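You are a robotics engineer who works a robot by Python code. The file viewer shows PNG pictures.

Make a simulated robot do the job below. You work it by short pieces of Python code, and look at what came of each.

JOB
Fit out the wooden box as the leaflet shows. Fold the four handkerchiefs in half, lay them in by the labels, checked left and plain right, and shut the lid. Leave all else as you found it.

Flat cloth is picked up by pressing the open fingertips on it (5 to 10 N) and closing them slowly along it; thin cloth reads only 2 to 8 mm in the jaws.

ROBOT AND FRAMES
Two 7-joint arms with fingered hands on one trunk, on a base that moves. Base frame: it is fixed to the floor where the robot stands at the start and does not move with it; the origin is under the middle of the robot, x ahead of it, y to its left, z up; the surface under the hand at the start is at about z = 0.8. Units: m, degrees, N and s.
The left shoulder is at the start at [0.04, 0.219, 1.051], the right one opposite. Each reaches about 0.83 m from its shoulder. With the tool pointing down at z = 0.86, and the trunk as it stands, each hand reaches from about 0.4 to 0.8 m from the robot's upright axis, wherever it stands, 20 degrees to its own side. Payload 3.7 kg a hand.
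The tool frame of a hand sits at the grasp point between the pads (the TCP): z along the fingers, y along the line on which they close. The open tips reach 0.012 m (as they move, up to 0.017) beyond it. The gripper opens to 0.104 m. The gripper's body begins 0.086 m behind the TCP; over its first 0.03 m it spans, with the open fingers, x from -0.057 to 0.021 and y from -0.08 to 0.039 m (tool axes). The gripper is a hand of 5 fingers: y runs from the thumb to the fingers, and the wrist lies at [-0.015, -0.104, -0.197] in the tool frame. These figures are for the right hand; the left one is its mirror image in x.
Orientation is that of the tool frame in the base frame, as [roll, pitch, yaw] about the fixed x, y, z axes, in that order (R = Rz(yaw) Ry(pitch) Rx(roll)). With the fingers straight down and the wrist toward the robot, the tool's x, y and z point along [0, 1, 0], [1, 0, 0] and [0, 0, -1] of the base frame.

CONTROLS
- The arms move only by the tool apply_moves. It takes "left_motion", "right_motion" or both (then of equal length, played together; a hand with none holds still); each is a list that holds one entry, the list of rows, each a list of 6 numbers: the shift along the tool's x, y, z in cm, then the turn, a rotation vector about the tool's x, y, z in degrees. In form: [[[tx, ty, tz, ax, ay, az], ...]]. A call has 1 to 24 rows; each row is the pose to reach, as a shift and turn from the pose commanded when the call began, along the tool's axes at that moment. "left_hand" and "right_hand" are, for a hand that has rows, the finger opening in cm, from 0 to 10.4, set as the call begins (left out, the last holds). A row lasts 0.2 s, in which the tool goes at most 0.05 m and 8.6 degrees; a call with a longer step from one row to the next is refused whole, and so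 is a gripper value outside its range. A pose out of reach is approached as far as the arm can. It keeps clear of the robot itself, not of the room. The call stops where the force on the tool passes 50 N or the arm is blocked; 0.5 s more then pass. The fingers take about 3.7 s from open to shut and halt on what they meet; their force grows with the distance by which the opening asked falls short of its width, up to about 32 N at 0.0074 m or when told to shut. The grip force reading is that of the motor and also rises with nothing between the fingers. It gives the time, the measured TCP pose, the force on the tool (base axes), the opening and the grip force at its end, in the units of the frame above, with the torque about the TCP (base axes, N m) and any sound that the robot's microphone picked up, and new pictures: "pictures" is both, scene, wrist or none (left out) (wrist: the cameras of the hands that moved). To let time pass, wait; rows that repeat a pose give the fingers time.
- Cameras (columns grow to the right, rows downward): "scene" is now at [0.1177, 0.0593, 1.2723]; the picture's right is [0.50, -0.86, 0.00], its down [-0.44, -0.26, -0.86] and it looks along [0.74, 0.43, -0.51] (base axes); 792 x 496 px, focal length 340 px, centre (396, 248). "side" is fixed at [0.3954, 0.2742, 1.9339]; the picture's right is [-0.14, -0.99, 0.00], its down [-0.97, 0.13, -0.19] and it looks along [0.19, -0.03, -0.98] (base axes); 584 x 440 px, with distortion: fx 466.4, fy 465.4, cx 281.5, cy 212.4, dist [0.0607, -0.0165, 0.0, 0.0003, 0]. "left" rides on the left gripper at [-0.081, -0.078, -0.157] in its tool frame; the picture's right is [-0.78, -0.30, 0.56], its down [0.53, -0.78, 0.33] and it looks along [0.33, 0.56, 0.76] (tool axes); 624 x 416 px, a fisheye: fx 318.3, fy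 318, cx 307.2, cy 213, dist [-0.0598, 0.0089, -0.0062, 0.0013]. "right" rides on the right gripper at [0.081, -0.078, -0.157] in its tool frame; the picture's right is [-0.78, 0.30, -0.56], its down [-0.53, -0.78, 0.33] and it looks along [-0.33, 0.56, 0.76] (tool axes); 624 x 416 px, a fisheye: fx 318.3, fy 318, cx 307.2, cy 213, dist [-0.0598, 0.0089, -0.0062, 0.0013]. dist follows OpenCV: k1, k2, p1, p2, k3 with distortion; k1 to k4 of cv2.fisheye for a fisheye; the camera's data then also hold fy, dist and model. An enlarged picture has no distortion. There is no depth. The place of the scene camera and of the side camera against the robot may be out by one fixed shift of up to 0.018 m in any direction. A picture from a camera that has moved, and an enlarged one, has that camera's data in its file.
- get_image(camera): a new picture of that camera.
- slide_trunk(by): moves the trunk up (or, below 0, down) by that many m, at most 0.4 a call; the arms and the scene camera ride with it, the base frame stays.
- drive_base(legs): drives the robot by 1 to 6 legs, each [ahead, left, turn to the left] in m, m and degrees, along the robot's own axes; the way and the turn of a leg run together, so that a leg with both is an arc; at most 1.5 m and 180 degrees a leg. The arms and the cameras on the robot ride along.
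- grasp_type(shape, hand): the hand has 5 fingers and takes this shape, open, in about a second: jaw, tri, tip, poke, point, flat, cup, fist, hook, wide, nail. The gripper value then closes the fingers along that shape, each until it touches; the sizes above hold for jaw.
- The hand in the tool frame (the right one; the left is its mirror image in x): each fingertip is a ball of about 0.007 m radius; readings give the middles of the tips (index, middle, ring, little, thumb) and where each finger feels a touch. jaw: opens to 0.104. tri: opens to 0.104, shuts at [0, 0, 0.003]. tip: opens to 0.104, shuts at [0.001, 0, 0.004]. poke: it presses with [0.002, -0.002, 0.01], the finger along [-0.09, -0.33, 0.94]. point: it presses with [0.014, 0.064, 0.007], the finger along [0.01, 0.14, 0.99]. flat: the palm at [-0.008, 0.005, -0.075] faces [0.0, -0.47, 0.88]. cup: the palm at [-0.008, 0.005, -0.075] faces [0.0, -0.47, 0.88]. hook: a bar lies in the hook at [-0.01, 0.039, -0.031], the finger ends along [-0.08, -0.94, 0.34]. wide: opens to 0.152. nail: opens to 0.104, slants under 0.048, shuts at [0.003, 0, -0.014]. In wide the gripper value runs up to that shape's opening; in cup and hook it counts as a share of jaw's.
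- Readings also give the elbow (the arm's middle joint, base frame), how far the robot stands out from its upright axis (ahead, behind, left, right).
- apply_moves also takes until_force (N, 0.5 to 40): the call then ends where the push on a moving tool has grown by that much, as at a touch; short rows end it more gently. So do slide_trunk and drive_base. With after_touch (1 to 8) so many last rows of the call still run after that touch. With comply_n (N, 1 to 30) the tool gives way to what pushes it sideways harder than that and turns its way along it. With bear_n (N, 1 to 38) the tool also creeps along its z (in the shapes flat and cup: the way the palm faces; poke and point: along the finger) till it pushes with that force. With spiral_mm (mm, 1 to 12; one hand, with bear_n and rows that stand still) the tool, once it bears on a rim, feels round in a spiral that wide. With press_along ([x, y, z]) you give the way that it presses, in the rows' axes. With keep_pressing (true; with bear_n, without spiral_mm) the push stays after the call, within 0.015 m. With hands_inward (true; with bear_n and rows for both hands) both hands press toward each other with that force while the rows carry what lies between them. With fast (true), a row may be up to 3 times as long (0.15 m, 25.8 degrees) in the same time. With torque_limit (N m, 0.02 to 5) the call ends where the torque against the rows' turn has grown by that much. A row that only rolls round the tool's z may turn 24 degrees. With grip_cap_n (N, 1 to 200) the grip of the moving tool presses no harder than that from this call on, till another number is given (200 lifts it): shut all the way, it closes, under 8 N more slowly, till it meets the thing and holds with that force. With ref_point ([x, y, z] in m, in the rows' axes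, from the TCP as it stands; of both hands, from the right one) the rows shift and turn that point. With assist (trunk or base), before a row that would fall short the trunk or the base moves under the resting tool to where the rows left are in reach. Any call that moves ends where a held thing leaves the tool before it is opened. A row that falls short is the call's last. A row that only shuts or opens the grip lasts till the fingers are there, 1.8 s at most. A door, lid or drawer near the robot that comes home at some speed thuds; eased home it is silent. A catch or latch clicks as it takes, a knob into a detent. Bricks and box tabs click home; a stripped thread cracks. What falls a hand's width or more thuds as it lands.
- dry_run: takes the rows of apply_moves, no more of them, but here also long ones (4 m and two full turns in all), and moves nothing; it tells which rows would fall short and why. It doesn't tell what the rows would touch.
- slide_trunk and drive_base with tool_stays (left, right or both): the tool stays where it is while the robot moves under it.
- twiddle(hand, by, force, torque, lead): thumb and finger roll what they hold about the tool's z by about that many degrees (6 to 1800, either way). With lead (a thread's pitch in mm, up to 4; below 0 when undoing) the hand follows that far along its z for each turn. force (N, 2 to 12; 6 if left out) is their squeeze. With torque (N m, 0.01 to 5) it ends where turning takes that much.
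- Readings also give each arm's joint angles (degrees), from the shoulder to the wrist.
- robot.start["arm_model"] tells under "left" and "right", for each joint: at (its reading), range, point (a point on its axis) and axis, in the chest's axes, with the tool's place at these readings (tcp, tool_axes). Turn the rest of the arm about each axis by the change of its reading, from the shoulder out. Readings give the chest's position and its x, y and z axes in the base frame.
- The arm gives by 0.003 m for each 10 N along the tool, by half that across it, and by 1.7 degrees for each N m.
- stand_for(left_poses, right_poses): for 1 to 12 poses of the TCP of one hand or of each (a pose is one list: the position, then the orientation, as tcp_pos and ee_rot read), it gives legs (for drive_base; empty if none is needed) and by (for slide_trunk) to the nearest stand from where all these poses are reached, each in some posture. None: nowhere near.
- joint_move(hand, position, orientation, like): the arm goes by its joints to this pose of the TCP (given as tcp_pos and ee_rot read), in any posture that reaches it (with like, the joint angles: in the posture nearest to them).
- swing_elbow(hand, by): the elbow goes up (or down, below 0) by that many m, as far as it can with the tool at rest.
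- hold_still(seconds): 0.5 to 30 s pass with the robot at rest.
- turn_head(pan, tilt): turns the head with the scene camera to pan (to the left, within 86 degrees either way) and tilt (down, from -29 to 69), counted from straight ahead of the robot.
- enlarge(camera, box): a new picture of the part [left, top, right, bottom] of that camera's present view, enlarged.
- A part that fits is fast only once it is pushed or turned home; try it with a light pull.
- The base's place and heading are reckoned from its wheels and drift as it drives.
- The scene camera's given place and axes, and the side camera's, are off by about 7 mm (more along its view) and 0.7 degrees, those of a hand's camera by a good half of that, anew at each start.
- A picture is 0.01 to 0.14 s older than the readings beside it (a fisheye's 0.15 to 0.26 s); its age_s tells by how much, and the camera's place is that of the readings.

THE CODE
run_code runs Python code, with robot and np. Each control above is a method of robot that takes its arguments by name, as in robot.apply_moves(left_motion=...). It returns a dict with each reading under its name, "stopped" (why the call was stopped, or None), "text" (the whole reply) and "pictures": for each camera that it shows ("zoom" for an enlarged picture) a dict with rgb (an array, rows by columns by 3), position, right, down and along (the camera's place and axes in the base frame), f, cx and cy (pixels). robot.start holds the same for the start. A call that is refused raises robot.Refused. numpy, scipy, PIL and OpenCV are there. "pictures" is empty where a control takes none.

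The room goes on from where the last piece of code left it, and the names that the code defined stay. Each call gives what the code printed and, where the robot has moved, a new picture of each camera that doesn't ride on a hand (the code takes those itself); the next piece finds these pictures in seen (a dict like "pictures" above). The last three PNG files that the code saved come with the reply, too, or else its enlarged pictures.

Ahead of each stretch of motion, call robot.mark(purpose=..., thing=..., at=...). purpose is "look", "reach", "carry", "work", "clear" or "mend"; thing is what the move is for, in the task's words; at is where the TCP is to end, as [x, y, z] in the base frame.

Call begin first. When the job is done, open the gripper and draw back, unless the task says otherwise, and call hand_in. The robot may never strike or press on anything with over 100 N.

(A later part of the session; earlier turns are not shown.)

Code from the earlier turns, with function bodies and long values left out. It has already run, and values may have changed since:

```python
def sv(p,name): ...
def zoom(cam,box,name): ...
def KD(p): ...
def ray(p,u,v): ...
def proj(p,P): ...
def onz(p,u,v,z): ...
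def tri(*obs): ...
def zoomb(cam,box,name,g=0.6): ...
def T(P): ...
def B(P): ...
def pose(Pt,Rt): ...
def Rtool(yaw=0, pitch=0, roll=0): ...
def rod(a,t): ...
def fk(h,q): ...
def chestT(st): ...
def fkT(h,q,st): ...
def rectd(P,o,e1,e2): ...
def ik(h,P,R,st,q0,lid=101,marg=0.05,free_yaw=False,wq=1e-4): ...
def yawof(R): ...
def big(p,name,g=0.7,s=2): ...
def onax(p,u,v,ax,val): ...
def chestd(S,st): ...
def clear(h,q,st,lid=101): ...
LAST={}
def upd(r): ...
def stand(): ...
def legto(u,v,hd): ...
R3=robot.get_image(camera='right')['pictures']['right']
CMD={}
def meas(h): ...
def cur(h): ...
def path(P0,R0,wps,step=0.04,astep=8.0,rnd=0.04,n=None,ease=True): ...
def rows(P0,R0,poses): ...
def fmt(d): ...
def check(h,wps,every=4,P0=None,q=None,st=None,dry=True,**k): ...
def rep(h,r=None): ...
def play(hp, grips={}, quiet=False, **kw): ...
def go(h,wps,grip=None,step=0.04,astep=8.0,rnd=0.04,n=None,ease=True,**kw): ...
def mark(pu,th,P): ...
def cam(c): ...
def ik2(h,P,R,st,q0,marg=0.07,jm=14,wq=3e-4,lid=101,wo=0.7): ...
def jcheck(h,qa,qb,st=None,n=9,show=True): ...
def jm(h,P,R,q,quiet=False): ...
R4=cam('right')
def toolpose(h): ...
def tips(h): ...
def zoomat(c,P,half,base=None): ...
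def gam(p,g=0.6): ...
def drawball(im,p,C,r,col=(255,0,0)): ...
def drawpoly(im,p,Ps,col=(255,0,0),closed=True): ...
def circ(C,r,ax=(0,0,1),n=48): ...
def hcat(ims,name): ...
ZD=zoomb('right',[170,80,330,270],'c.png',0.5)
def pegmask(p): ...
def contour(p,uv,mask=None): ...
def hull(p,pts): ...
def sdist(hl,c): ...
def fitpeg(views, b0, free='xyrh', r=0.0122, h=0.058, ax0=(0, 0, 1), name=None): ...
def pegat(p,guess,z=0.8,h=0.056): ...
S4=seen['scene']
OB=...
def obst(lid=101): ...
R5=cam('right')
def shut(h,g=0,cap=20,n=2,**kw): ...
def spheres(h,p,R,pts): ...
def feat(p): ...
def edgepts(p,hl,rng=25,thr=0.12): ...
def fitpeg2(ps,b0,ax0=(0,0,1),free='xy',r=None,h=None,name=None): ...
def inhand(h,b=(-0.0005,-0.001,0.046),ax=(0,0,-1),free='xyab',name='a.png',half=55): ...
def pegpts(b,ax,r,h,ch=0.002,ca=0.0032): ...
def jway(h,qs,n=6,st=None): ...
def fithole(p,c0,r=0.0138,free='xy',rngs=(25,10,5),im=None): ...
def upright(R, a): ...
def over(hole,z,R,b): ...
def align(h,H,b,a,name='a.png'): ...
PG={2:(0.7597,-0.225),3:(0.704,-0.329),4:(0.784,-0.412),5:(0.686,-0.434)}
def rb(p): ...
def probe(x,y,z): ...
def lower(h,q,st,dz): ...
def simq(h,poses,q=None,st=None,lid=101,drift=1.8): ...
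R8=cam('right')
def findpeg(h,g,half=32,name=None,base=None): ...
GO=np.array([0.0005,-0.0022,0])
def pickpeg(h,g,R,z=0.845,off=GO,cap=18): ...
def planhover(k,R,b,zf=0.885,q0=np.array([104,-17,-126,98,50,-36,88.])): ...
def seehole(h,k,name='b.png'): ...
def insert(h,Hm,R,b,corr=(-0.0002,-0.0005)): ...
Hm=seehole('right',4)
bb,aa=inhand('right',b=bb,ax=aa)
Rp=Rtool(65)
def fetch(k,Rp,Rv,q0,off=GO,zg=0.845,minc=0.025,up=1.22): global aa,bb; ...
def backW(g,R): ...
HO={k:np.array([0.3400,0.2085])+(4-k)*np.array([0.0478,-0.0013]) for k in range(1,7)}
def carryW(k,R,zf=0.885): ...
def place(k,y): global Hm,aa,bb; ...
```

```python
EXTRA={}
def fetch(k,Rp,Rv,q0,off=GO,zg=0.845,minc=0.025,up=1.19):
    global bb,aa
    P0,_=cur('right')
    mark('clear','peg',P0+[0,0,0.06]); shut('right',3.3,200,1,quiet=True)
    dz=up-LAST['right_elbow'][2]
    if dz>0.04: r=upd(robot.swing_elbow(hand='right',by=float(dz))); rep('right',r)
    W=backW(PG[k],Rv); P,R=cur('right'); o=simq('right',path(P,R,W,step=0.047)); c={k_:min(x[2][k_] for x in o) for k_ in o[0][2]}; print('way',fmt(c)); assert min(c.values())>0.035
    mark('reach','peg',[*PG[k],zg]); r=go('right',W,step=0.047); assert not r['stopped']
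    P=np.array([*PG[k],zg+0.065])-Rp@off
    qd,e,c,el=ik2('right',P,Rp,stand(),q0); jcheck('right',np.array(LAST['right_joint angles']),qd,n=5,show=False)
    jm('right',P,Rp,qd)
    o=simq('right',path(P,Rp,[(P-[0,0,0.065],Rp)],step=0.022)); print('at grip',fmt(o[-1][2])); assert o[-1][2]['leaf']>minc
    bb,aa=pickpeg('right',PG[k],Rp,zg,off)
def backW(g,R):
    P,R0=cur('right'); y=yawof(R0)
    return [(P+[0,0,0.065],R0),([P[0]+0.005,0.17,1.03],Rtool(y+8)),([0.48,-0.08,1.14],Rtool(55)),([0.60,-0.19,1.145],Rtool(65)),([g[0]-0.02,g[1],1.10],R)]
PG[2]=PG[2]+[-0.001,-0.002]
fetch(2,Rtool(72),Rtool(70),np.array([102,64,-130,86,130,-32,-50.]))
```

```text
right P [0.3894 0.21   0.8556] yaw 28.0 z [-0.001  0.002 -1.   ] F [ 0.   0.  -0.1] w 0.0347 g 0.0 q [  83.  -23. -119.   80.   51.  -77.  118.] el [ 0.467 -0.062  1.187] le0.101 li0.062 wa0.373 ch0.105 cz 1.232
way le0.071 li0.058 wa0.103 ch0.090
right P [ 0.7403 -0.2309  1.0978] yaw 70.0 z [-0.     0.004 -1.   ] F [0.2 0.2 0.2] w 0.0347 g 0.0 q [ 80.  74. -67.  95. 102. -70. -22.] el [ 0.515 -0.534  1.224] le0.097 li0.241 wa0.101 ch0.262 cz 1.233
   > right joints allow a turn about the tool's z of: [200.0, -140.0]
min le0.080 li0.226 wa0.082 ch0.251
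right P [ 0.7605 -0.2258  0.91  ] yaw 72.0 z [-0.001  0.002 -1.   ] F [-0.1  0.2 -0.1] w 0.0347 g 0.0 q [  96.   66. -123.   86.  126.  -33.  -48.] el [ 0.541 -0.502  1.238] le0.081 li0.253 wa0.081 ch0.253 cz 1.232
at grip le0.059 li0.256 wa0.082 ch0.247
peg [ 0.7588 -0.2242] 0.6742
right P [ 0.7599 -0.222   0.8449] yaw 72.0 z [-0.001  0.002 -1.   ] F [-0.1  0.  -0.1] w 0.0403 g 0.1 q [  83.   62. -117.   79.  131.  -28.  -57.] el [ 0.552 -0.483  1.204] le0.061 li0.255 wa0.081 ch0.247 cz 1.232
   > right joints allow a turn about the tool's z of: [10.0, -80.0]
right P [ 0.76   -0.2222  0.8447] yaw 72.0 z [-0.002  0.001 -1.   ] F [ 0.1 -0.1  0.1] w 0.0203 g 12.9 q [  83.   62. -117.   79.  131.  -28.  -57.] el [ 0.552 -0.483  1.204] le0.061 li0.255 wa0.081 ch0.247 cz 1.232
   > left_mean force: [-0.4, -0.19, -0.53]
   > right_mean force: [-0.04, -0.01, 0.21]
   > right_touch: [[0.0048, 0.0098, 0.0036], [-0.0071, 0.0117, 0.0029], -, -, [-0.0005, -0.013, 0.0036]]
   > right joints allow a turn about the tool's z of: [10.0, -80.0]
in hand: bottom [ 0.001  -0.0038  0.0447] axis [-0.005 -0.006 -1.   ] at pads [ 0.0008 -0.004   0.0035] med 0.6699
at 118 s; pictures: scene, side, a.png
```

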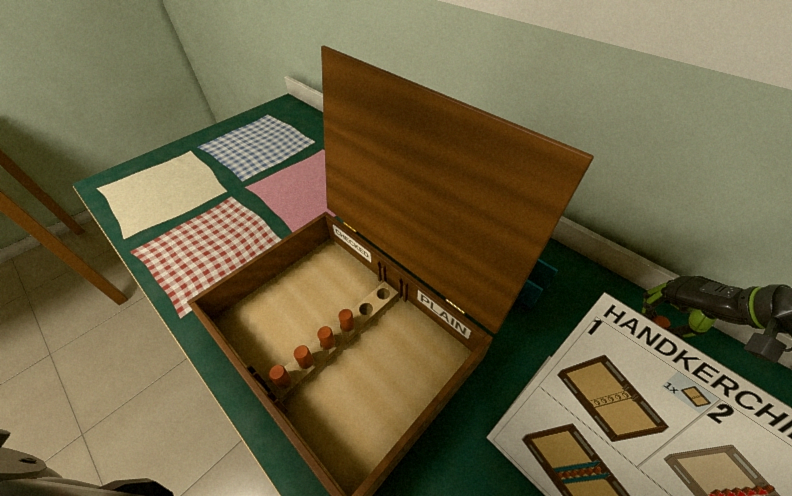

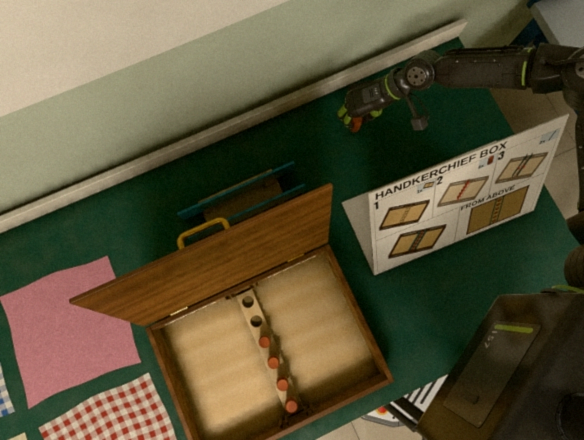

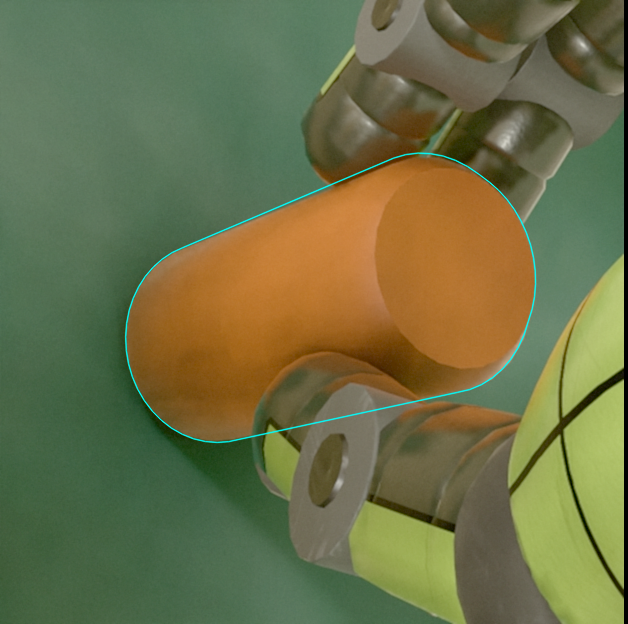

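```python
EXTRA={'right':(([0,0,0.035],0.016),)}
HO[2]=np.array([0.4360,0.2070])
def carryW(k,R,zf=0.885):
    P,R0=cur('right'); H=HO[k]; y=yawof(R)
    return [(P+[0,0,0.10],R0),([min(P[0],0.73),P[1]+0.01,1.12],Rtool(68)),([0.58,-0.17,1.17],Rtool(60)),([0.465,-0.04,1.13],Rtool((y+60)/2)),([min(H[0]+0.012,0.42),0.15,1.01],Rtool(y)),(over(H,zf,R,bb),R)]
check('right',carryW(2,Rtool(22)),every=30,step=0.047)
ft=place(2,22)
```

```text
21 [0.44  0.208 0.93 ] [  91.  -18. -111.   82.   58.  -82.  113.] e0.000 le0.118 li0.054 wa0.346 ch0.117 [ 0.49 -0.08  1.23]
min le0.044 li0.054 wa0.082 ch0.086
every row is in reach
right P [0.4406 0.2075 0.9296] yaw 22.0 z [-0.001 -0.002 -1.   ] F [-0.1  0.  -0.1] w 0.0189 g 12.2 q [  84.  -15. -104.   83.   50.  -88.  109.] el [ 0.502 -0.09   1.196] le0.083 li0.048 wa0.337 ch0.119 cz 1.233
   > right_touch: [[0.0056, 0.0099, 0.0033], [-0.0064, 0.0118, 0.0022], -, -, [-0.0015, -0.013, 0.0023]]
   > right joints allow a turn about the tool's z of: [20.0, -80.0]
hole 2 [0.436 0.207] {'x': 0.4376, 'y': 0.2076, 'z': 0.825, 'r': 0.0136, 'med': 0.1051, 'n': 56.0}
in hand: bottom [ 0.0002 -0.0031  0.0447] axis [-0.    -0.023 -1.   ] at pads [ 0.0002 -0.004   0.0035] med 0.9401
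down le0.024 li0.041 wa0.339 ch0.087
right P [0.4403 0.2091 0.857 ] yaw 22.1 z [-0.018 -0.007 -1.   ] F [-1.8  0.3  0.9] w 0.0192 g 17.0 q [ 62. -14. -95.  76.  28. -90.  98.] el [ 0.477 -0.11   1.09 ] le0.026 li0.043 wa0.363 ch0.094 cz 1.232
   > right_touch: [[0.0062, 0.0088, 0.0029], [-0.0058, 0.0112, 0.0028], -, -, [-0.0002, -0.0141, 0.0028]]
   > right joints allow a turn about the tool's z of: [20.0, -140.0]
   > stopped in row 6 (right hand): the force on the tool changed by as much as was asked; the commanded pose now lies on the row's line, as far along as the tool got
foot [0.4365 0.2078 0.8124]
at 126 s; pictures: scene, side, b.png, c.png, a.png
```

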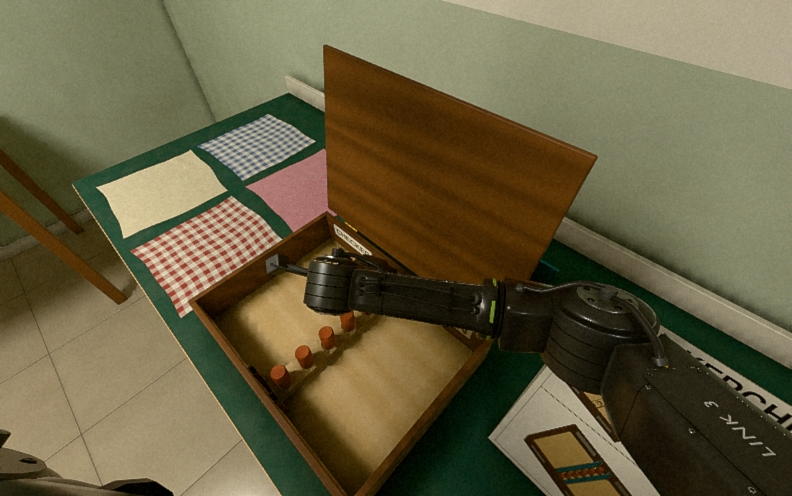

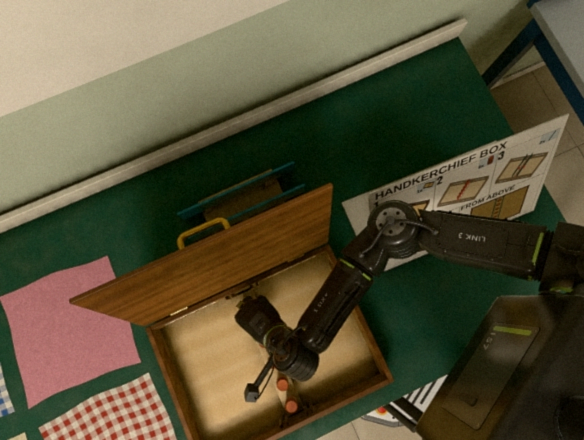

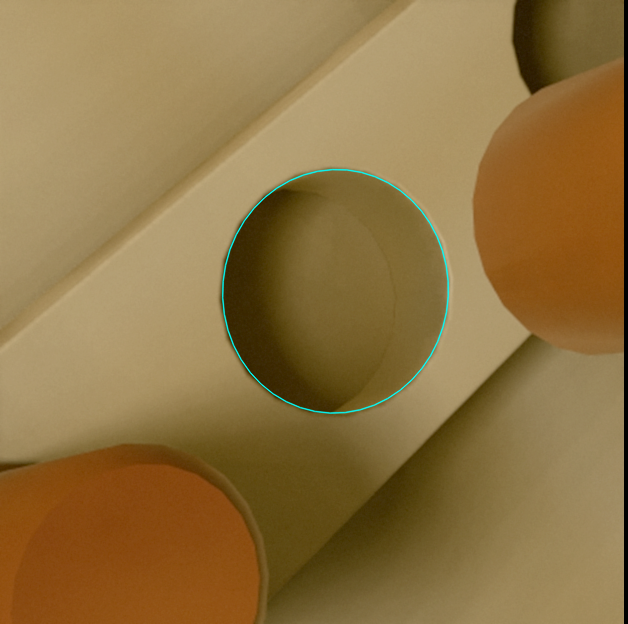

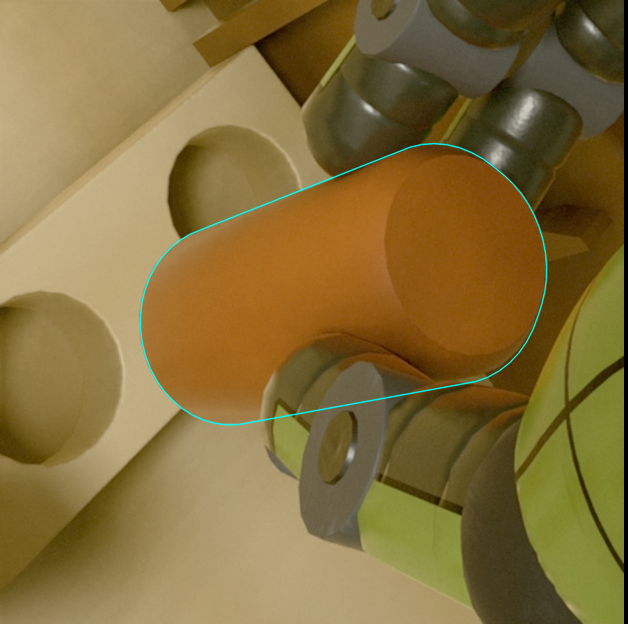

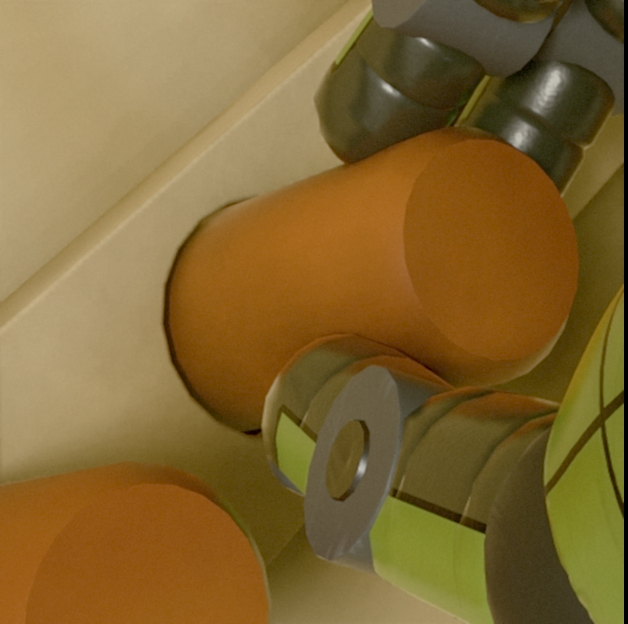

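```python
print('near R',T(tri((ZD,186,475),(R5,274,172.5))[0]),'near L',T(tri((ZD,438,80),(R5,348.5,42.5))[0]),'far L',T(tri((ZD,516,149),(R5,376.5,66.5))[0]))
for n,uv in dict(nR=(186,475),nL=(438,80),fR=(311,552),fL=(516,149)).items(): print(n,T(onz(ZD,*uv,0.862)))
print('near R bottom',T(onz(ZD,146,517,0.808)),'rack',[T(onz(ZD,*uv,0.808)).round(3) for uv in ((148,410),(323,166),(463,274),(336,528))])
print('lid TL',T(tri((R3,167,70),(S4,357,32),(seen['scene'],325,45))[0]),'box BL',T(tri((R3,119,168),(S4,352,198))[0]))
EXTRA={}
def best(h,P,R,st,seeds,**k):
    o=[ik2(h,P,R,st,np.array(s,float),**k) for s in seeds]; o=[x for x in o if x[1]<0.003]
    return max(o,key=lambda x:min(x[2].values())) if o else None
def mir(q): return np.array(q)*[1,1,-1,1,-1,1,-1]
# check mirror rule
qq=np.array([80,40,-110,70,40,-50,60.]); print(fk('right',qq)[0],[ (s,fk('left',qq*np.array(s))[0].round(3)) for s in ([1,1,1,1,1,1,1],[1,1,-1,1,-1,1,-1])])
```

```text
near R [ 0.6699 -0.0313  0.8608] near L [0.6744 0.271  0.86  ] far L [0.7345 0.2663 0.8617]
nR [ 0.669  -0.0315  0.862 ]
nL [0.6733 0.2687 0.862 ]
fR [ 0.7307 -0.0331  0.862 ]
fL [0.7348 0.2658 0.862 ]
near R bottom [ 0.6681 -0.0352  0.808 ] rack [array([0.643, 0.011, 0.808]), array([0.647, 0.207, 0.808]), array([0.753, 0.205, 0.808]), array([0.751, 0.009, 0.808])]
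lid TL [0.5894 0.4159 1.2139] box BL [0.533  0.42   0.8883]
[ 0.6318 -0.358  -0.37  ] [([1, 1, 1, 1, 1, 1, 1], array([ 0.632,  0.355, -0.369])), ([1, 1, -1, 1, -1, 1, -1], array([ 0.266,  0.821, -0.293]))]
at 126 s; pictures: none, as the robot has not moved
```

```python
OB['hinge']=np.array([0.526,-0.014,0.888]); OB['hdir']=np.array([0.008,0.436,0])
seeds=[[70,40,-100,60,120,-50,-90],[70,40,-100,60,-40,60,60],[50,30,-60,60,100,-80,-100],[80,50,-120,50,0,70,0],[60,30,-80,50,-90,70,100]]
def RL(yaw,lean,pitch=0): return Rtool(yaw,pitch,lean)   # left hand: lean toward its camera side
print(RL(-180,45).round(2))
for st2 in ((0.17,0.36,-20,1.23),(0.2,0.36,-10,1.17),(0.17,0.28,-20,1.17)):
    print(st2,fkT('left',np.zeros(7),st2)[2][1].round(2))
    for nm,u in (('near',0.672),('far',0.733)):
        for ln,v in ((30,0.15),(45,0.15),(45,0.19),(60,0.17)):
            o=best('left',[u,v,0.845],RL(-180,ln),st2,seeds,marg=0.05)
            print('  ',nm,ln,v,None if o is None else (o[0].round(0),fmt(o[2]),o[3].round(2)))
```

```text
[[ 0.   -1.    0.  ]
 [-0.71 -0.   -0.71]
 [ 0.71  0.   -0.71]]
(0.17, 0.36, -20, 1.23) [0.28 0.55 1.23]
   near 30 0.15 None
   near 45 0.15 (array([  69.,   -5., -126.,    8.,   -6.,   87.,    3.]), 'le0.299 li-0.039 wa0.074 ch0.118', array([0.54, 0.41, 1.11]))
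   near 45 0.19 (array([ 66.,  12., -89.,  34., -43.,  80.,  12.]), 'le0.334 li0.004 wa0.074 ch0.145', array([0.57, 0.49, 1.11]))
   near 60 0.17 (array([ 63.,   8., -87.,  24., -33.,  83.,  -6.]), 'le0.324 li-0.007 wa0.074 ch0.131', array([0.55, 0.48, 1.09]))
   far 30 0.15 None
   far 45 0.15 None
   far 45 0.19 None
   far 60 0.17 None
(0.2, 0.36, -10, 1.17) [0.28 0.57 1.17]
   near 30 0.15 None
   near 45 0.15 (array([  72.,   -6.,  -88.,   27.,  134.,  -84., -162.]), 'le0.299 li-0.023 wa0.074 ch0.121', array([0.56, 0.46, 1.07]))
   near 45 0.19 (array([  71.,    4.,  -88.,   41.,  134.,  -81., -159.]), 'le0.334 li0.024 wa0.074 ch0.137', array([0.57, 0.52, 1.07]))
   near 60 0.17 (array([ 68.,   4., -91.,  37., -33.,  79.,   4.]), 'le0.325 li0.024 wa0.074 ch0.132', array([0.57, 0.52, 1.05]))
   far 30 0.15 None
   far 45 0.15 None
   far 45 0.19 None
   far 60 0.17 None
(0.17, 0.28, -20, 1.17) [0.28 0.47 1.17]
   near 30 0.15 (array([  74.,   19.,  -89.,   51.,  127.,  -84., -145.]), 'le0.283 li-0.027 wa0.074 ch0.168', array([0.59, 0.45, 1.09]))
   near 45 0.15 (array([  70.,   25.,  -87.,   55.,  135.,  -79., -159.]), 'le0.299 li0.005 wa0.074 ch0.176', array([0.58, 0.49, 1.07]))
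   near 45 0.19 (array([ 70.,  32., -88.,  61., -43.,  79.,  20.]), 'le0.334 li0.029 wa0.074 ch0.189', array([0.58, 0.52, 1.08]))
   near 60 0.17 (array([ 66.,  31., -87.,  56., -33.,  77.,   4.]), 'le0.325 li0.030 wa0.074 ch0.183', array([0.57, 0.52, 1.06]))
   far 30 0.15 None
   far 45 0.15 (array([ 74.,   6., -97.,  11., -34.,  97.,   4.]), 'le0.328 li-0.058 wa0.015 ch0.143', array([0.57, 0.38, 1.08]))
   far 45 0.19 (array([ 73.,  18., -89.,  28., -41.,  94.,   8.]), 'le0.362 li-0.034 wa0.013 ch0.164', array([0.58, 0.44, 1.08]))
   far 60 0.17 (array([ 70.,  12., -99.,  13., -21.,  98.,  -9.]), 'le0.356 li-0.053 wa0.013 ch0.150', array([0.57, 0.41, 1.06]))
at 126 s; pictures: none, as the robot has not moved
```

```python
def RR(yaw,lean,pitch=0): return Rtool(yaw,pitch,-lean)   # right hand: lean toward its camera side
seeds=[[80,40,-120,50,140,-80,-140],[80,40,-120,50,-40,80,30],[80,30,-120,40,0,70,0]]
for st2 in ((0.19,0.0,15,1.23),(0.19,0.1,15,1.23),(0.15,0.05,28,1.23),(0.19,0.15,15,1.23)):
    print(st2,fkT('right',np.zeros(7),st2)[2][1].round(2))
    for nm,u in (('near',0.671),('far',0.732)):
        for ln,v in ((10,0.05),(20,0.08),(30,0.08),(30,0.11),(45,0.08)):
            o=best('right',[u,v,0.845],RR(180,ln),st2,seeds,marg=0.05)
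            if o is not None: print('  ',nm,ln,v,o[0].round(0),fmt(o[2]),o[3].round(2))
```

```text
(0.19, 0.0, 15, 1.23) [ 0.29 -0.2   1.23]
   near 10 0.05 [  86.    7. -133.   47.  -27.   79.   32.] le0.069 li0.055 wa0.074 ch0.156 [ 0.6  -0.14  1.2 ]
   near 20 0.08 [  85.    7. -133.   47.  -20.   75.   23.] le0.065 li0.058 wa0.074 ch0.156 [ 0.6  -0.15  1.19]
   near 30 0.08 [  85.   12. -133.   51.  -14.   71.   13.] le0.065 li0.081 wa0.074 ch0.164 [ 0.6  -0.17  1.19]
   near 30 0.11 [  84.    7. -133.   45.  -13.   73.   14.] le0.056 li0.058 wa0.074 ch0.155 [ 0.59 -0.14  1.18]
   near 45 0.08 [  81.   18. -129.   52.   -8.   71.   -2.] le0.049 li0.093 wa0.074 ch0.173 [ 0.6  -0.2   1.17]
(0.19, 0.1, 15, 1.23) [ 0.29 -0.1   1.23]
   near 10 0.05 [  84.   27. -119.   63.  134.  -81. -145.] le0.065 li0.060 wa0.074 ch0.190 [ 0.6  -0.15  1.19]
   near 20 0.08 [  82.   27. -116.   62.  -42.   77.   27.] le0.058 li0.063 wa0.074 ch0.190 [ 0.6  -0.15  1.18]
   near 30 0.08 [  88.   27. -133.   63.  -20.   71.    9.] le0.072 li0.070 wa0.074 ch0.192 [ 0.6  -0.15  1.2 ]
   near 30 0.11 [  87.   22. -133.   61.  -18.   70.   10.] le0.073 li0.051 wa0.074 ch0.184 [ 0.6  -0.13  1.2 ]
   near 45 0.08 [  82.   32. -129.   61.  -14.   73.   -7.] le0.051 li0.093 wa0.074 ch0.198 [ 0.59 -0.18  1.18]
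   far 10 0.05 [  77.   16. -110.   32.  129.  -96. -156.] le0.032 li0.019 wa0.014 ch0.166 [ 0.59 -0.09  1.15]
   far 20 0.08 [  76.   16. -110.   31.  136.  -93. -163.] le0.028 li0.019 wa0.014 ch0.165 [ 0.59 -0.09  1.15]
   far 30 0.08 [  74.   20. -105.   33.  138.  -92. -170.] le0.017 li0.042 wa0.014 ch0.171 [ 0.59 -0.12  1.14]
   far 30 0.11 [  74.   15. -108.   28.  141.  -92. -170.] le0.019 li0.013 wa0.014 ch0.161 [ 0.59 -0.09  1.14]
   far 45 0.08 [  76.   19. -135.   28.   -4.   91.  -12.] le0.023 li0.038 wa0.014 ch0.171 [ 0.59 -0.11  1.14]
(0.15, 0.05, 28, 1.23) [ 0.29 -0.13  1.23]
   near 10 0.05 [  83.   36. -119.   61.  136.  -80. -145.] le0.070 li0.065 wa0.074 ch0.206 [ 0.6  -0.16  1.19]
   near 20 0.08 [  81.   37. -116.   61.  -39.   76.   28.] le0.062 li0.068 wa0.074 ch0.206 [ 0.6  -0.16  1.18]
   near 30 0.08 [  87.   37. -133.   62.  -18.   70.   10.] le0.075 li0.075 wa0.074 ch0.209 [ 0.6  -0.16  1.2 ]
   near 30 0.11 [  87.   32. -133.   59.  -16.   70.   11.] le0.074 li0.056 wa0.074 ch0.201 [ 0.61 -0.14  1.2 ]
   near 45 0.08 [  82.   42. -129.   61.  -11.   71.   -6.] le0.057 li0.093 wa0.074 ch0.215 [ 0.6  -0.19  1.18]
   far 10 0.05 [  76.   25. -110.   30.  132.  -95. -156.] le0.033 li0.023 wa0.014 ch0.182 [ 0.6  -0.1   1.15]
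   far 20 0.08 [  75.   25. -110.   29.  140.  -92. -162.] le0.029 li0.023 wa0.014 ch0.182 [ 0.59 -0.1   1.15]
   far 30 0.08 [  74.   29. -108.   32.  145.  -90. -170.] le0.024 li0.048 wa0.014 ch0.189 [ 0.59 -0.12  1.14]
   far 30 0.11 [  73.   23. -108.   25.  146.  -91. -170.] le0.019 li0.016 wa0.014 ch0.177 [ 0.59 -0.09  1.14]
   far 45 0.08 [  76.   29. -134.   29.    0.   90.  -11.] le0.026 li0.048 wa0.014 ch0.189 [ 0.6  -0.12  1.15]
(0.19, 0.15, 15, 1.23) [ 0.29 -0.05  1.23]
   near 10 0.05 [  85.   34. -120.   67.  132.  -81. -148.] le0.066 li0.050 wa0.074 ch0.202 [ 0.59 -0.14  1.19]
   near 20 0.08 [  82.   35. -116.   66.  136.  -79. -155.] le0.055 li0.053 wa0.074 ch0.203 [ 0.59 -0.14  1.18]
   near 30 0.08 [  88.   33. -133.   66.  -23.   73.    6.] le0.070 li0.058 wa0.074 ch0.203 [ 0.59 -0.14  1.21]
   near 30 0.11 [  80.   34. -116.   64.  -36.   76.   16.] le0.049 li0.053 wa0.074 ch0.201 [ 0.59 -0.14  1.18]
   near 45 0.08 [  83.   37. -131.   62.  -14.   76.  -10.] le0.050 li0.078 wa0.074 ch0.208 [ 0.58 -0.16  1.19]
   far 10 0.05 [  76.   24. -105.   39.  123.  -96. -157.] le0.033 li0.015 wa0.014 ch0.181 [ 0.59 -0.09  1.15]
   far 20 0.08 [  75.   24. -105.   38.  130.  -93. -163.] le0.029 li0.014 wa0.014 ch0.180 [ 0.59 -0.09  1.15]
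   far 30 0.08 [  77.   26. -114.   38.  -35.   91.    5.] le0.032 li0.025 wa0.014 ch0.185 [ 0.59 -0.1   1.15]
   far 30 0.11 [  73.   23. -101.   36.  134.  -93. -170.] le0.019 li0.010 wa0.014 ch0.177 [ 0.59 -0.08  1.14]
   far 45 0.08 [  76.   25. -129.   31.  -11.   93.  -14.] le0.023 li0.023 wa0.014 ch0.183 [ 0.59 -0.1   1.15]
at 126 s; pictures: none, as the robot has not moved
```

```python
def lineuz(views):
    # horizontal line along v seen in several pictures: each point gives a (u,z) ray
    A=[];b=[]
    for p,u,v in views:
        o,d=ray(p,u,v); o=T(o);d=T(d); k=0.02; ou=o[0]-k*o[1]; du=d[0]-k*d[1]; n=np.array([d[2],-du]); n/=np.linalg.norm(n); A.append(n); b.append(n@[ou,o[2]])
    x,*_=np.linalg.lstsq(np.array(A),np.array(b),rcond=None); return x,np.array(A)@x-b
print('wall colour line',lineuz([(R8,510,150),(R4,550,150),(R3,300,58),(R5,600,58)]))
print('splash foot',T(onz(R8,277,300,0.8)),T(onz(R4,300,312,0.8)),'splash top back',T(onz(R8,312,300,0.86)),T(onz(R4,335,300,0.86)))
seeds=[[70,40,-100,60,120,-50,-90],[70,40,-100,60,-40,60,60],[50,30,-60,60,100,-80,-100],[60,50,-90,70,60,-50,0]]
P6=np.array([0.648,0.355])
for st2 in ((0.2,0.2,0,1.23),(0.17,0.33,0,1.23),(0.12,0.35,-15,1.23)):
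    print(st2,fkT('left',np.zeros(7),st2)[2][1].round(2))
    for yw in (-110,-130,-150,-170):
        o=best('left',[*P6,0.845],RL(yw,30),st2,seeds,marg=0.06)
        if o is not None: print('  ',yw,o[0].round(0),fmt(o[2]),o[3].round(2))
    o=best('left',[0.484,0.206,0.857],RL(-90,30),st2,seeds,marg=0.06); print('   hole',None if o is None else (o[0].round(0),fmt(o[2]),o[3].round(2)))
```

```text
wall colour line (array([0.9075, 1.2011]), array([-0.0022, -0.0007,  0.0021,  0.0011]))
splash foot [ 0.8416 -0.2397  0.8   ] [ 0.8761 -0.0483  0.8   ] splash top back [ 0.8731 -0.2319  0.86  ] [ 0.8924 -0.0269  0.86  ]
(0.2, 0.2, 0, 1.23) [0.24 0.42 1.23]
   -110 [  65.   56.  -96.  100.  112.  -30. -102.] le0.441 li0.024 wa0.233 ch0.230 [0.41 0.67 1.15]
   -130 [  64.   51.  -91.   88.  124.  -51. -127.] le0.448 li0.050 wa0.200 ch0.221 [0.43 0.65 1.14]
   -150 [  66.   44.  -90.   76.  126.  -70. -144.] le0.455 li0.054 wa0.154 ch0.208 [0.46 0.62 1.13]
   -170 [  73.   34. -100.   64.  -50.   83.   19.] le0.460 li0.058 wa0.114 ch0.194 [0.5  0.58 1.15]
   hole (array([ 22.,  37., -72., 135.,  12., -60., -16.]), 'le0.265 li0.032 wa0.396 ch0.045', array([0.34, 0.6 , 0.99]))
(0.17, 0.33, 0, 1.23) [0.21 0.55 1.23]
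   -110 [  70.   35. -101.   93.   95.  -26.  -75.] le0.441 li0.024 wa0.233 ch0.194 [0.46 0.71 1.13]
   -130 [  67.   32.  -93.   81.  117.  -45. -113.] le0.448 li0.050 wa0.200 ch0.185 [0.47 0.7  1.12]
   -150 [  67.   25.  -91.   66.  124.  -65. -135.] le0.455 li0.054 wa0.154 ch0.171 [0.48 0.66 1.12]
   -170 [  69.   14.  -92.   48.  125.  -84. -154.] le0.460 li0.059 wa0.114 ch0.153 [0.5  0.61 1.12]
   hole (array([ 30.,  12., -77., 115.,  10., -68., -13.]), 'le0.265 li0.032 wa0.396 ch0.077', array([0.37, 0.59, 0.96]))
(0.12, 0.35, -15, 1.23) [0.21 0.55 1.23]
   -110 [ 69.  49. -99.  94.  96. -22. -73.] le0.441 li0.024 wa0.233 ch0.219 [0.47 0.71 1.15]
   -130 [  65.   46.  -90.   82.  121.  -42. -114.] le0.448 li0.050 wa0.200 ch0.211 [0.48 0.7  1.13]
   -150 [  66.   39.  -88.   68.  127.  -63. -135.] le0.455 li0.054 wa0.154 ch0.198 [0.49 0.67 1.12]
   -170 [  68.   29.  -89.   51.  127.  -82. -154.] le0.460 li0.059 wa0.114 ch0.181 [0.51 0.61 1.12]
   hole (array([  76.,   18., -117.,  116.,   12.,  -57.,   45.]), 'le0.265 li0.032 wa0.319 ch0.130', array([0.52, 0.55, 1.15]))
at 126 s; pictures: none, as the robot has not moved
```

```python
c,C=chestT(stand()); Pk=C@np.array([0.27,-0.36,0])+[c[0],c[1],1.17]; print(Pk)
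P,R0=cur('right')
Wk=[(P+[0,0,0.065],R0),([0.43,0.17,1.03],Rtool(35)),([0.47,-0.08,1.16],Rtool(65)),(Pk,Rtool(100))]
qs=lower('right',np.array(LAST['right_joint angles']),stand(),-0.1)
qk=check('right',Wk,every=5,step=0.047,q=qs)
s0=np.array(stand()); s1=np.array([0.14,0.30,0,1.232])
for f in (0,0.25,0.5,0.75,1): s=s0*(1-f)+s1*f; print(f,fmt(clear('right',qk,s)),'|',fmt(clear('left',np.array(LAST['left_joint angles']),s)))
```

```text
[ 0.5513 -0.3315  1.17  ]
4 [0.434 0.144 1.042] [103.  -1. -99. 108.  63. -84. 102.] e0.000 le0.167 li0.081 wa0.293 ch0.136 [ 0.55 -0.15  1.3 ]
9 [ 0.466 -0.055  1.146] [109.  47. -80. 140.  84. -77.  64.] e0.000 le0.127 li0.073 wa0.263 ch0.085 [ 0.58 -0.41  1.31]
14 [ 0.531 -0.269  1.168] [ 97.  96. -66. 128. 126. -81. -25.] e0.000 le0.096 li0.213 wa0.302 ch0.176 [ 0.42 -0.6   1.24]
16 [ 0.551 -0.331  1.17 ] [ 94. 100. -65. 118. 132. -91. -45.] e0.000 le0.097 li0.271 wa0.266 ch0.247 [ 0.39 -0.61  1.24]
min le0.096 li0.049 wa0.252 ch0.067
every row is in reach
0 le0.097 li0.271 wa0.266 ch0.247 | le0.472 li0.407 wa0.629 ch0.220
0.25 le0.100 li0.215 wa0.306 ch0.247 | le0.503 li0.371 wa0.561 ch0.220
0.5 le0.115 li0.164 wa0.351 ch0.247 | le0.553 li0.365 wa0.495 ch0.220
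0.75 le0.143 li0.129 wa0.390 ch0.247 | le0.617 li0.378 wa0.431 ch0.220
1 le0.182 li0.130 wa0.432 ch0.247 | le0.689 li0.365 wa0.371 ch0.220
at 126 s; pictures: scene, side
```

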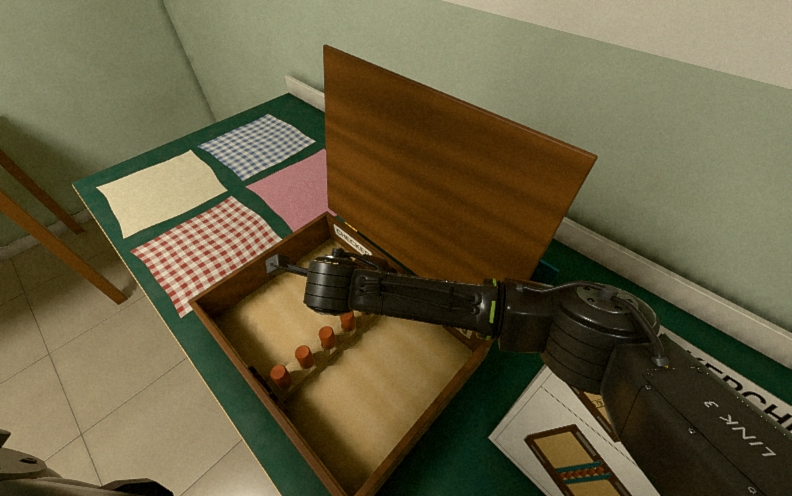

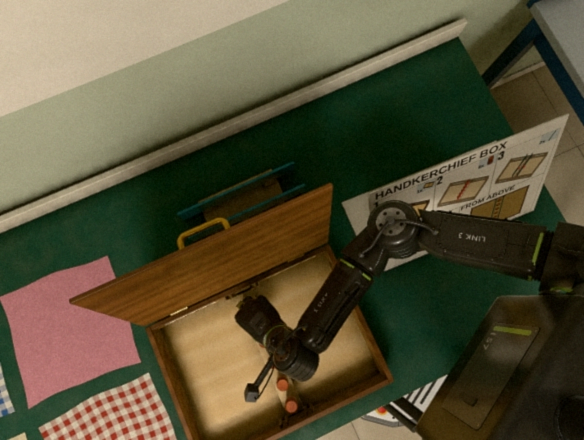

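```python
mark('clear','peg',Pk); shut('right',3.2,200,1,quiet=True)
r=upd(robot.swing_elbow(hand='right',by=0.10))
r=go('right',Wk,step=0.047)
mark('reach','sixth peg',[0.648,0.355,0.845])
r=upd(robot.drive_base(legs=[legto(0.14,0.30,0)])); CMD.clear(); rep('right',r); rep('left'); print(np.round(stand(),3))
r=upd(robot.grasp_type(shape='tri',hand='left'))
L2=cam('left'); big(L2,'a.png')
```

```text
right P [ 0.5496 -0.3326  1.1693] yaw 100.1 z [ 0.005  0.001 -1.   ] F [-0.   0.2 -0.1] w 0.0325 g 0.0 q [ 80. 102. -54. 118. 134. -88. -48.] el [ 0.384 -0.617  1.252] le0.097 li0.274 wa0.267 ch0.245 cz 1.231
   > right joints allow a turn about the tool's z of: [80.0, -50.0]
right P [ 0.4204 -0.0523  1.1693] yaw 73.6 z [ 0.005 -0.001 -1.   ] F [ 0.1 -0.   0. ] w 0.0325 g 0.3 q [ 80. 102. -54. 118. 134. -88. -48.] el [ 0.146 -0.235  1.252] le0.173 li0.119 wa0.422 ch0.245 cz 1.231
left P [0.48   0.7811 1.4345] yaw 1.1 z [ 0.007  0.005 -1.   ] F [-0.5 -0.1 -0.5] w 0.1036 g 0.2 q [  9. 127.  27.  70. 122. -94.  -1.] el [0.163 0.766 1.429] le0.688 li0.364 wa0.376 ch0.220 cz 1.231
[0.144 0.299 1.069 1.231]
at 138 s; pictures: scene, side, a.png
```

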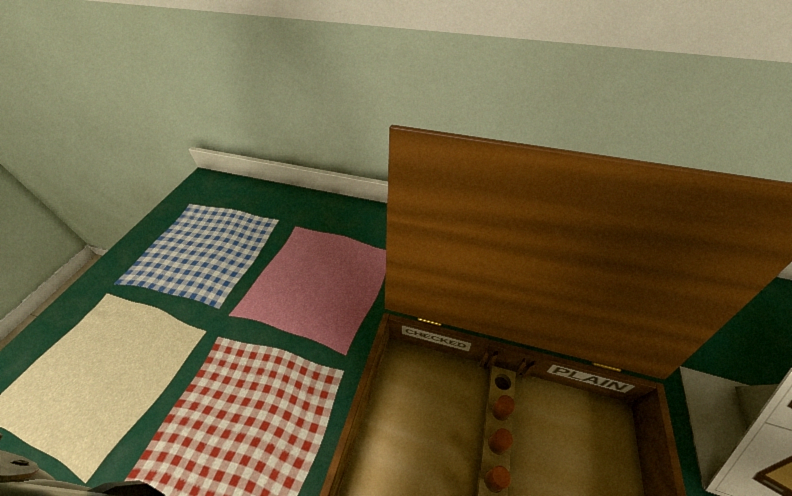

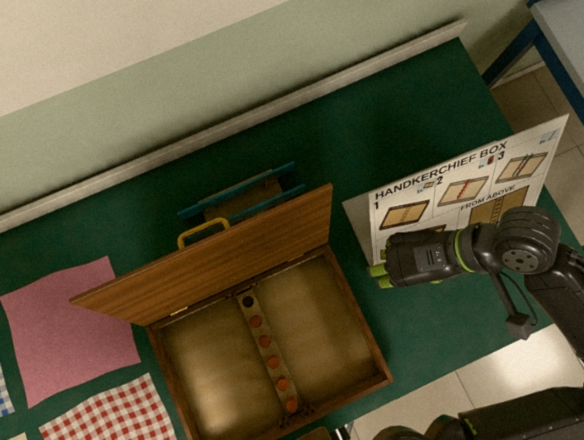

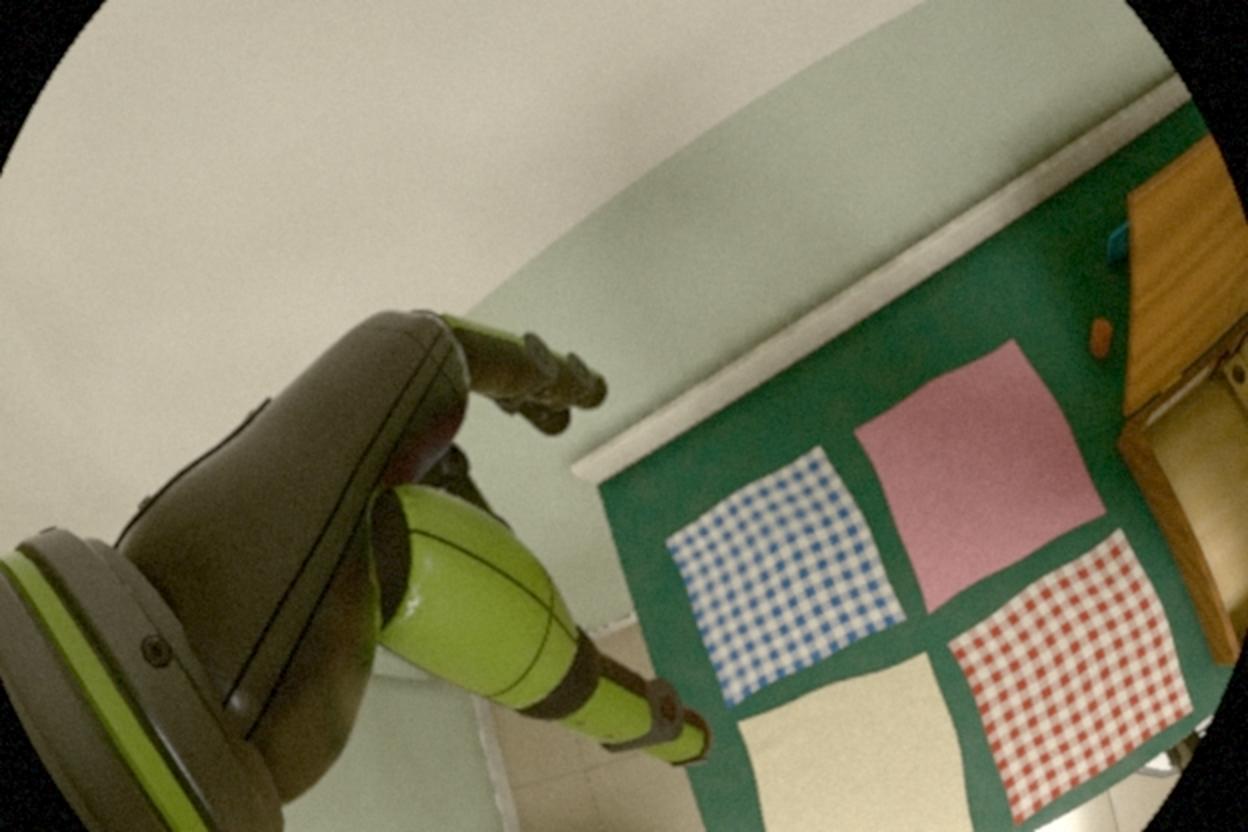

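```python
S5=seen['scene']; R9=cam('right'); big(R9,'a.png')
print('scene: hole1',T(onz(S5,502,382,0.825)),'lid TL',T(onz(S5,390,126,1.214)),'box BL',T(onz(S5,386,314,0.888)))
print('left: box BL',T(onz(L2,559,222,0.888)),'hole1',T(onz(L2,620,187,0.825)))
p6,m=findpeg('left',P6,half=24,name='b.png',base=L2); print('peg6',p6,m)
z=zoomat('right',B([0.484,0.206,0.825]),30,R9); im=gam(z,0.5); print(fithole(z,[0.484,0.206,0.825],r=0.0136,im=im,rngs=(60,20,6))); hcat([im],'c.png')
```

```text
scene: hole1 [0.4957 0.2043 0.825 ] lid TL [0.5907 0.4278 1.214 ] box BL [0.5329 0.4224 0.888 ]
left: box BL [0.5178 0.4551 0.888 ] hole1 [0.4864 0.2036 0.825 ]
peg6 [0.652  0.3674] 1.5593
{'x': 0.4842, 'y': 0.2095, 'z': 0.825, 'r': 0.0136, 'med': 0.1635, 'n': 89.0}
at 138 s; pictures: a.png, b.png, c.png
```

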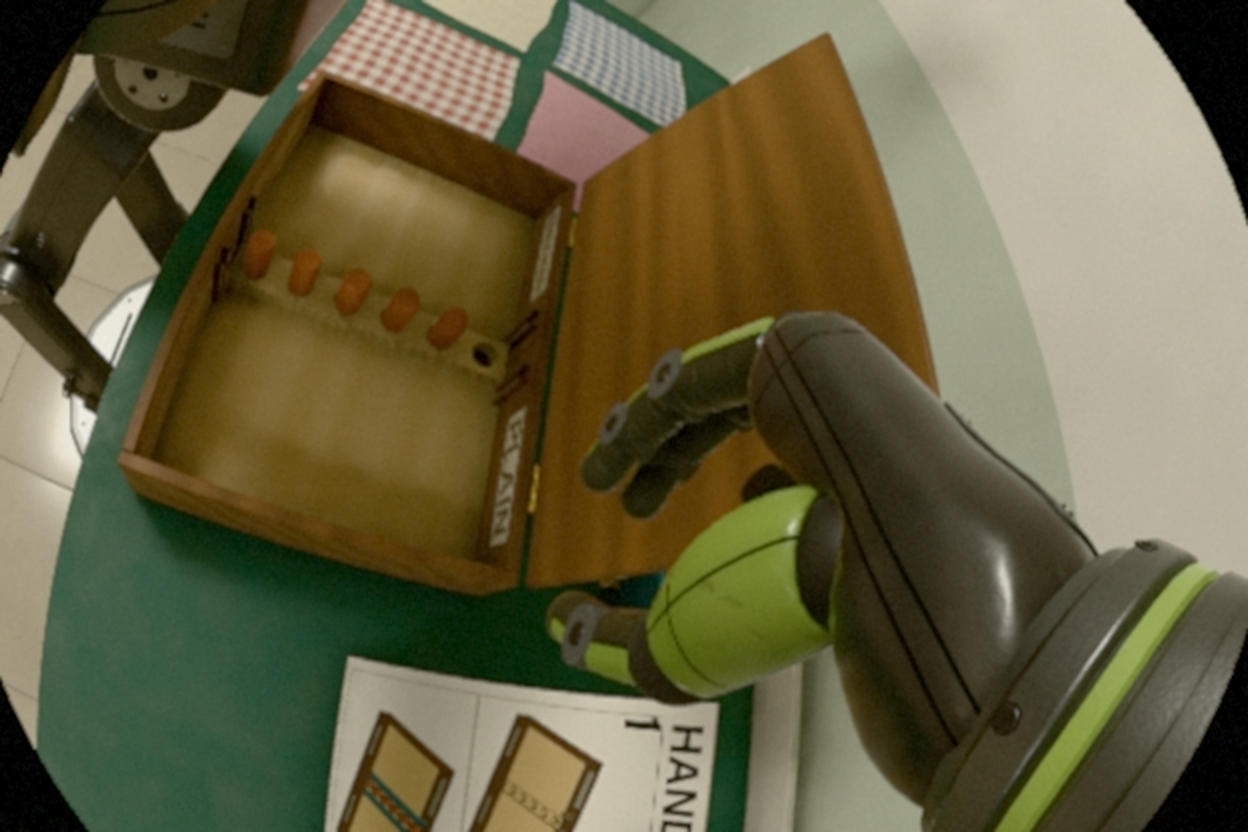

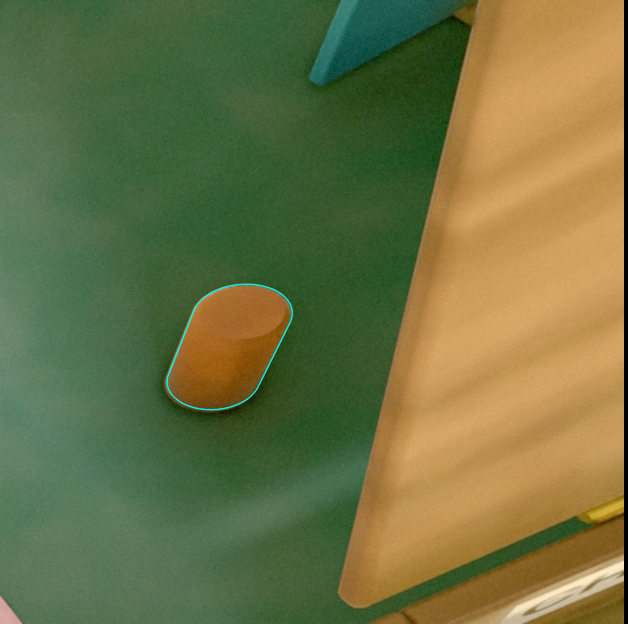

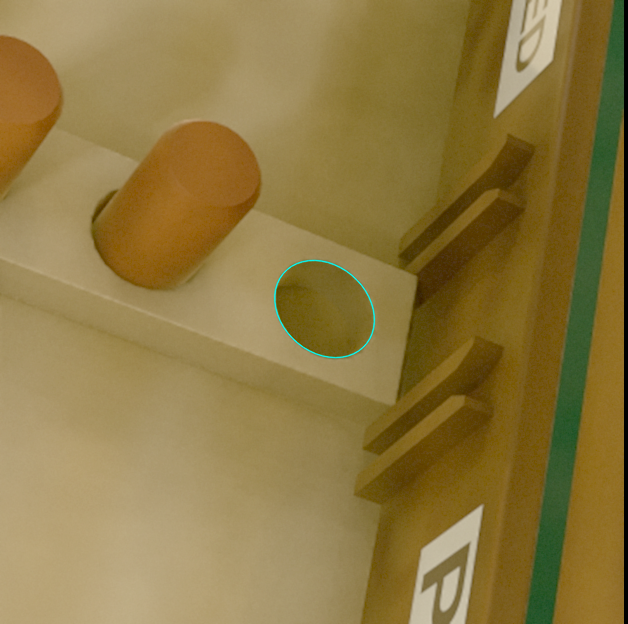

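```python
c,C=chestT(stand())
def robf(p,u,v,y):
    o,d=ray(p,u,v); o=C.T@(T(o)-[c[0],c[1],0]); d=C.T@T(d); return (o+d*(y-o[1])/d[1]).round(3)
for n,uv in dict(hip=(74,38),hipbot=(88,65),thighfront=(60,100),thighlow=(27,143),knee=(5,135)).items(): print(n,robf(R9,*uv,-0.09),robf(R9,*uv,-0.15))
st=stand(); P6=np.array([0.650,0.364]); Rp=RL(-135,30)
Pg=np.array([*P6,0.846]); Pa=Pg+[0.008,0.045,0.075]
qg,e,cl,el=ik2('left',Pg,Rp,st,np.array([67,32,-93,81,117,-45,-113.]),marg=0.05); print(qg.round(0),e,fmt(cl))
qa,e,cl,el=ik2('left',Pa,Rp,st,qg,marg=0.05); print(qa.round(0),e,fmt(cl))
jcheck('left',np.array(LAST['left_joint angles']),qa)
```

```text
hip [-0.026 -0.09   1.019] [ 0.011 -0.15   1.077]
hipbot [ 0.006 -0.09   0.973] [ 0.037 -0.15   1.04 ]
thighfront [-0.054 -0.09   0.866] [-0.012 -0.15   0.953]
thighlow [-0.182 -0.09   0.659] [-0.115 -0.15   0.785]
knee [-0.265 -0.09   0.659] [-0.183 -0.15   0.785]
[  66.   30.  -89.   69.  123.  -58. -127.] 3.1104737068497386e-06 le0.459 li0.052 wa0.187 ch0.181
[  73.   38.  -87.   74.  125.  -65. -124.] 7.599127639753898e-06 le0.497 li0.045 wa0.179 ch0.201
   [0.479 0.778 1.436] z [ 0.01  0.01 -1.  ] yaw 1 le0.688 li0.364 wa0.376 ch0.220
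   [0.476 0.846 1.354] z [ 0.01 -0.04 -1.  ] yaw -7 le0.688 li0.364 wa0.377 ch0.244
   [0.491 0.874 1.255] z [ 0.01 -0.09 -1.  ] yaw -17 le0.688 li0.364 wa0.360 ch0.263
   [0.524 0.859 1.156] z [ 0.03 -0.13 -0.99] yaw -31 le0.688 li0.364 wa0.325 ch0.271
   [0.568 0.805 1.07 ] z [ 0.07 -0.16 -0.98] yaw -48 le0.688 li0.352 wa0.281 ch0.267
   [0.612 0.719 1.005] z [ 0.13 -0.19 -0.97] yaw -67 le0.688 li0.269 wa0.240 ch0.254
   [0.646 0.615 0.962] z [ 0.21 -0.22 -0.95] yaw -89 le0.688 li0.178 wa0.212 ch0.236
   [0.661 0.507 0.937] z [ 0.29 -0.28 -0.92] yaw -112 le0.593 li0.094 wa0.194 ch0.218
   [0.658 0.409 0.921] z [ 0.35 -0.35 -0.87] yaw -135 le0.497 li0.045 wa0.179 ch0.201
min le0.497 li0.045 wa0.179 ch0.201
at 138 s; pictures: none, as the robot has not moved
```

```python
W=[([0.56,0.74,1.15],RL(-45,5)),([0.65,0.58,0.98],RL(-100,18)),(Pa,Rp)]
q=check('left',W,every=4,step=0.045)
```

```text
3 [0.522 0.759 1.287] [  9. 105.  23.  91. 116. -84. -15.] e0.000 le0.688 li0.328 wa0.329 ch0.260 [0.18 0.82 1.33]
7 [0.568 0.725 1.135] [-11. 101.  19.  96. 124. -65. -48.] e0.000 le0.688 li0.267 wa0.282 ch0.265 [0.21 0.83 1.3 ]
11 [0.618 0.638 1.041] [-48. 115.  34.  93. 145. -50. -88.] e0.000 le0.688 li0.177 wa0.242 ch0.245 [0.29 0.8  1.32]
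15 [0.652 0.532 0.963] [ -65.  134.   39.   84.  163.  -47. -127.] e0.042 le0.608 li0.100 wa0.208 ch0.215 [0.39 0.74 1.32]
19 [0.658 0.409 0.921] [ -65.  146.   46.   80.  163.  -49. -146.] e0.164 le0.523 li0.057 wa0.167 ch0.192 [0.43 0.69 1.33]
min le0.523 li0.056 wa0.167 ch0.192
left hand would fall short: row 16, 17, 18, 19, 20 (row 16: joint 1, 5 at its end (1 is at the shoulder); short by 0.013 m and 3.0 degrees; another posture of the arm reaches the last pose; with assist the robot looks for a place from which the rows are in reach)
at 138 s; pictures: scene, side
```

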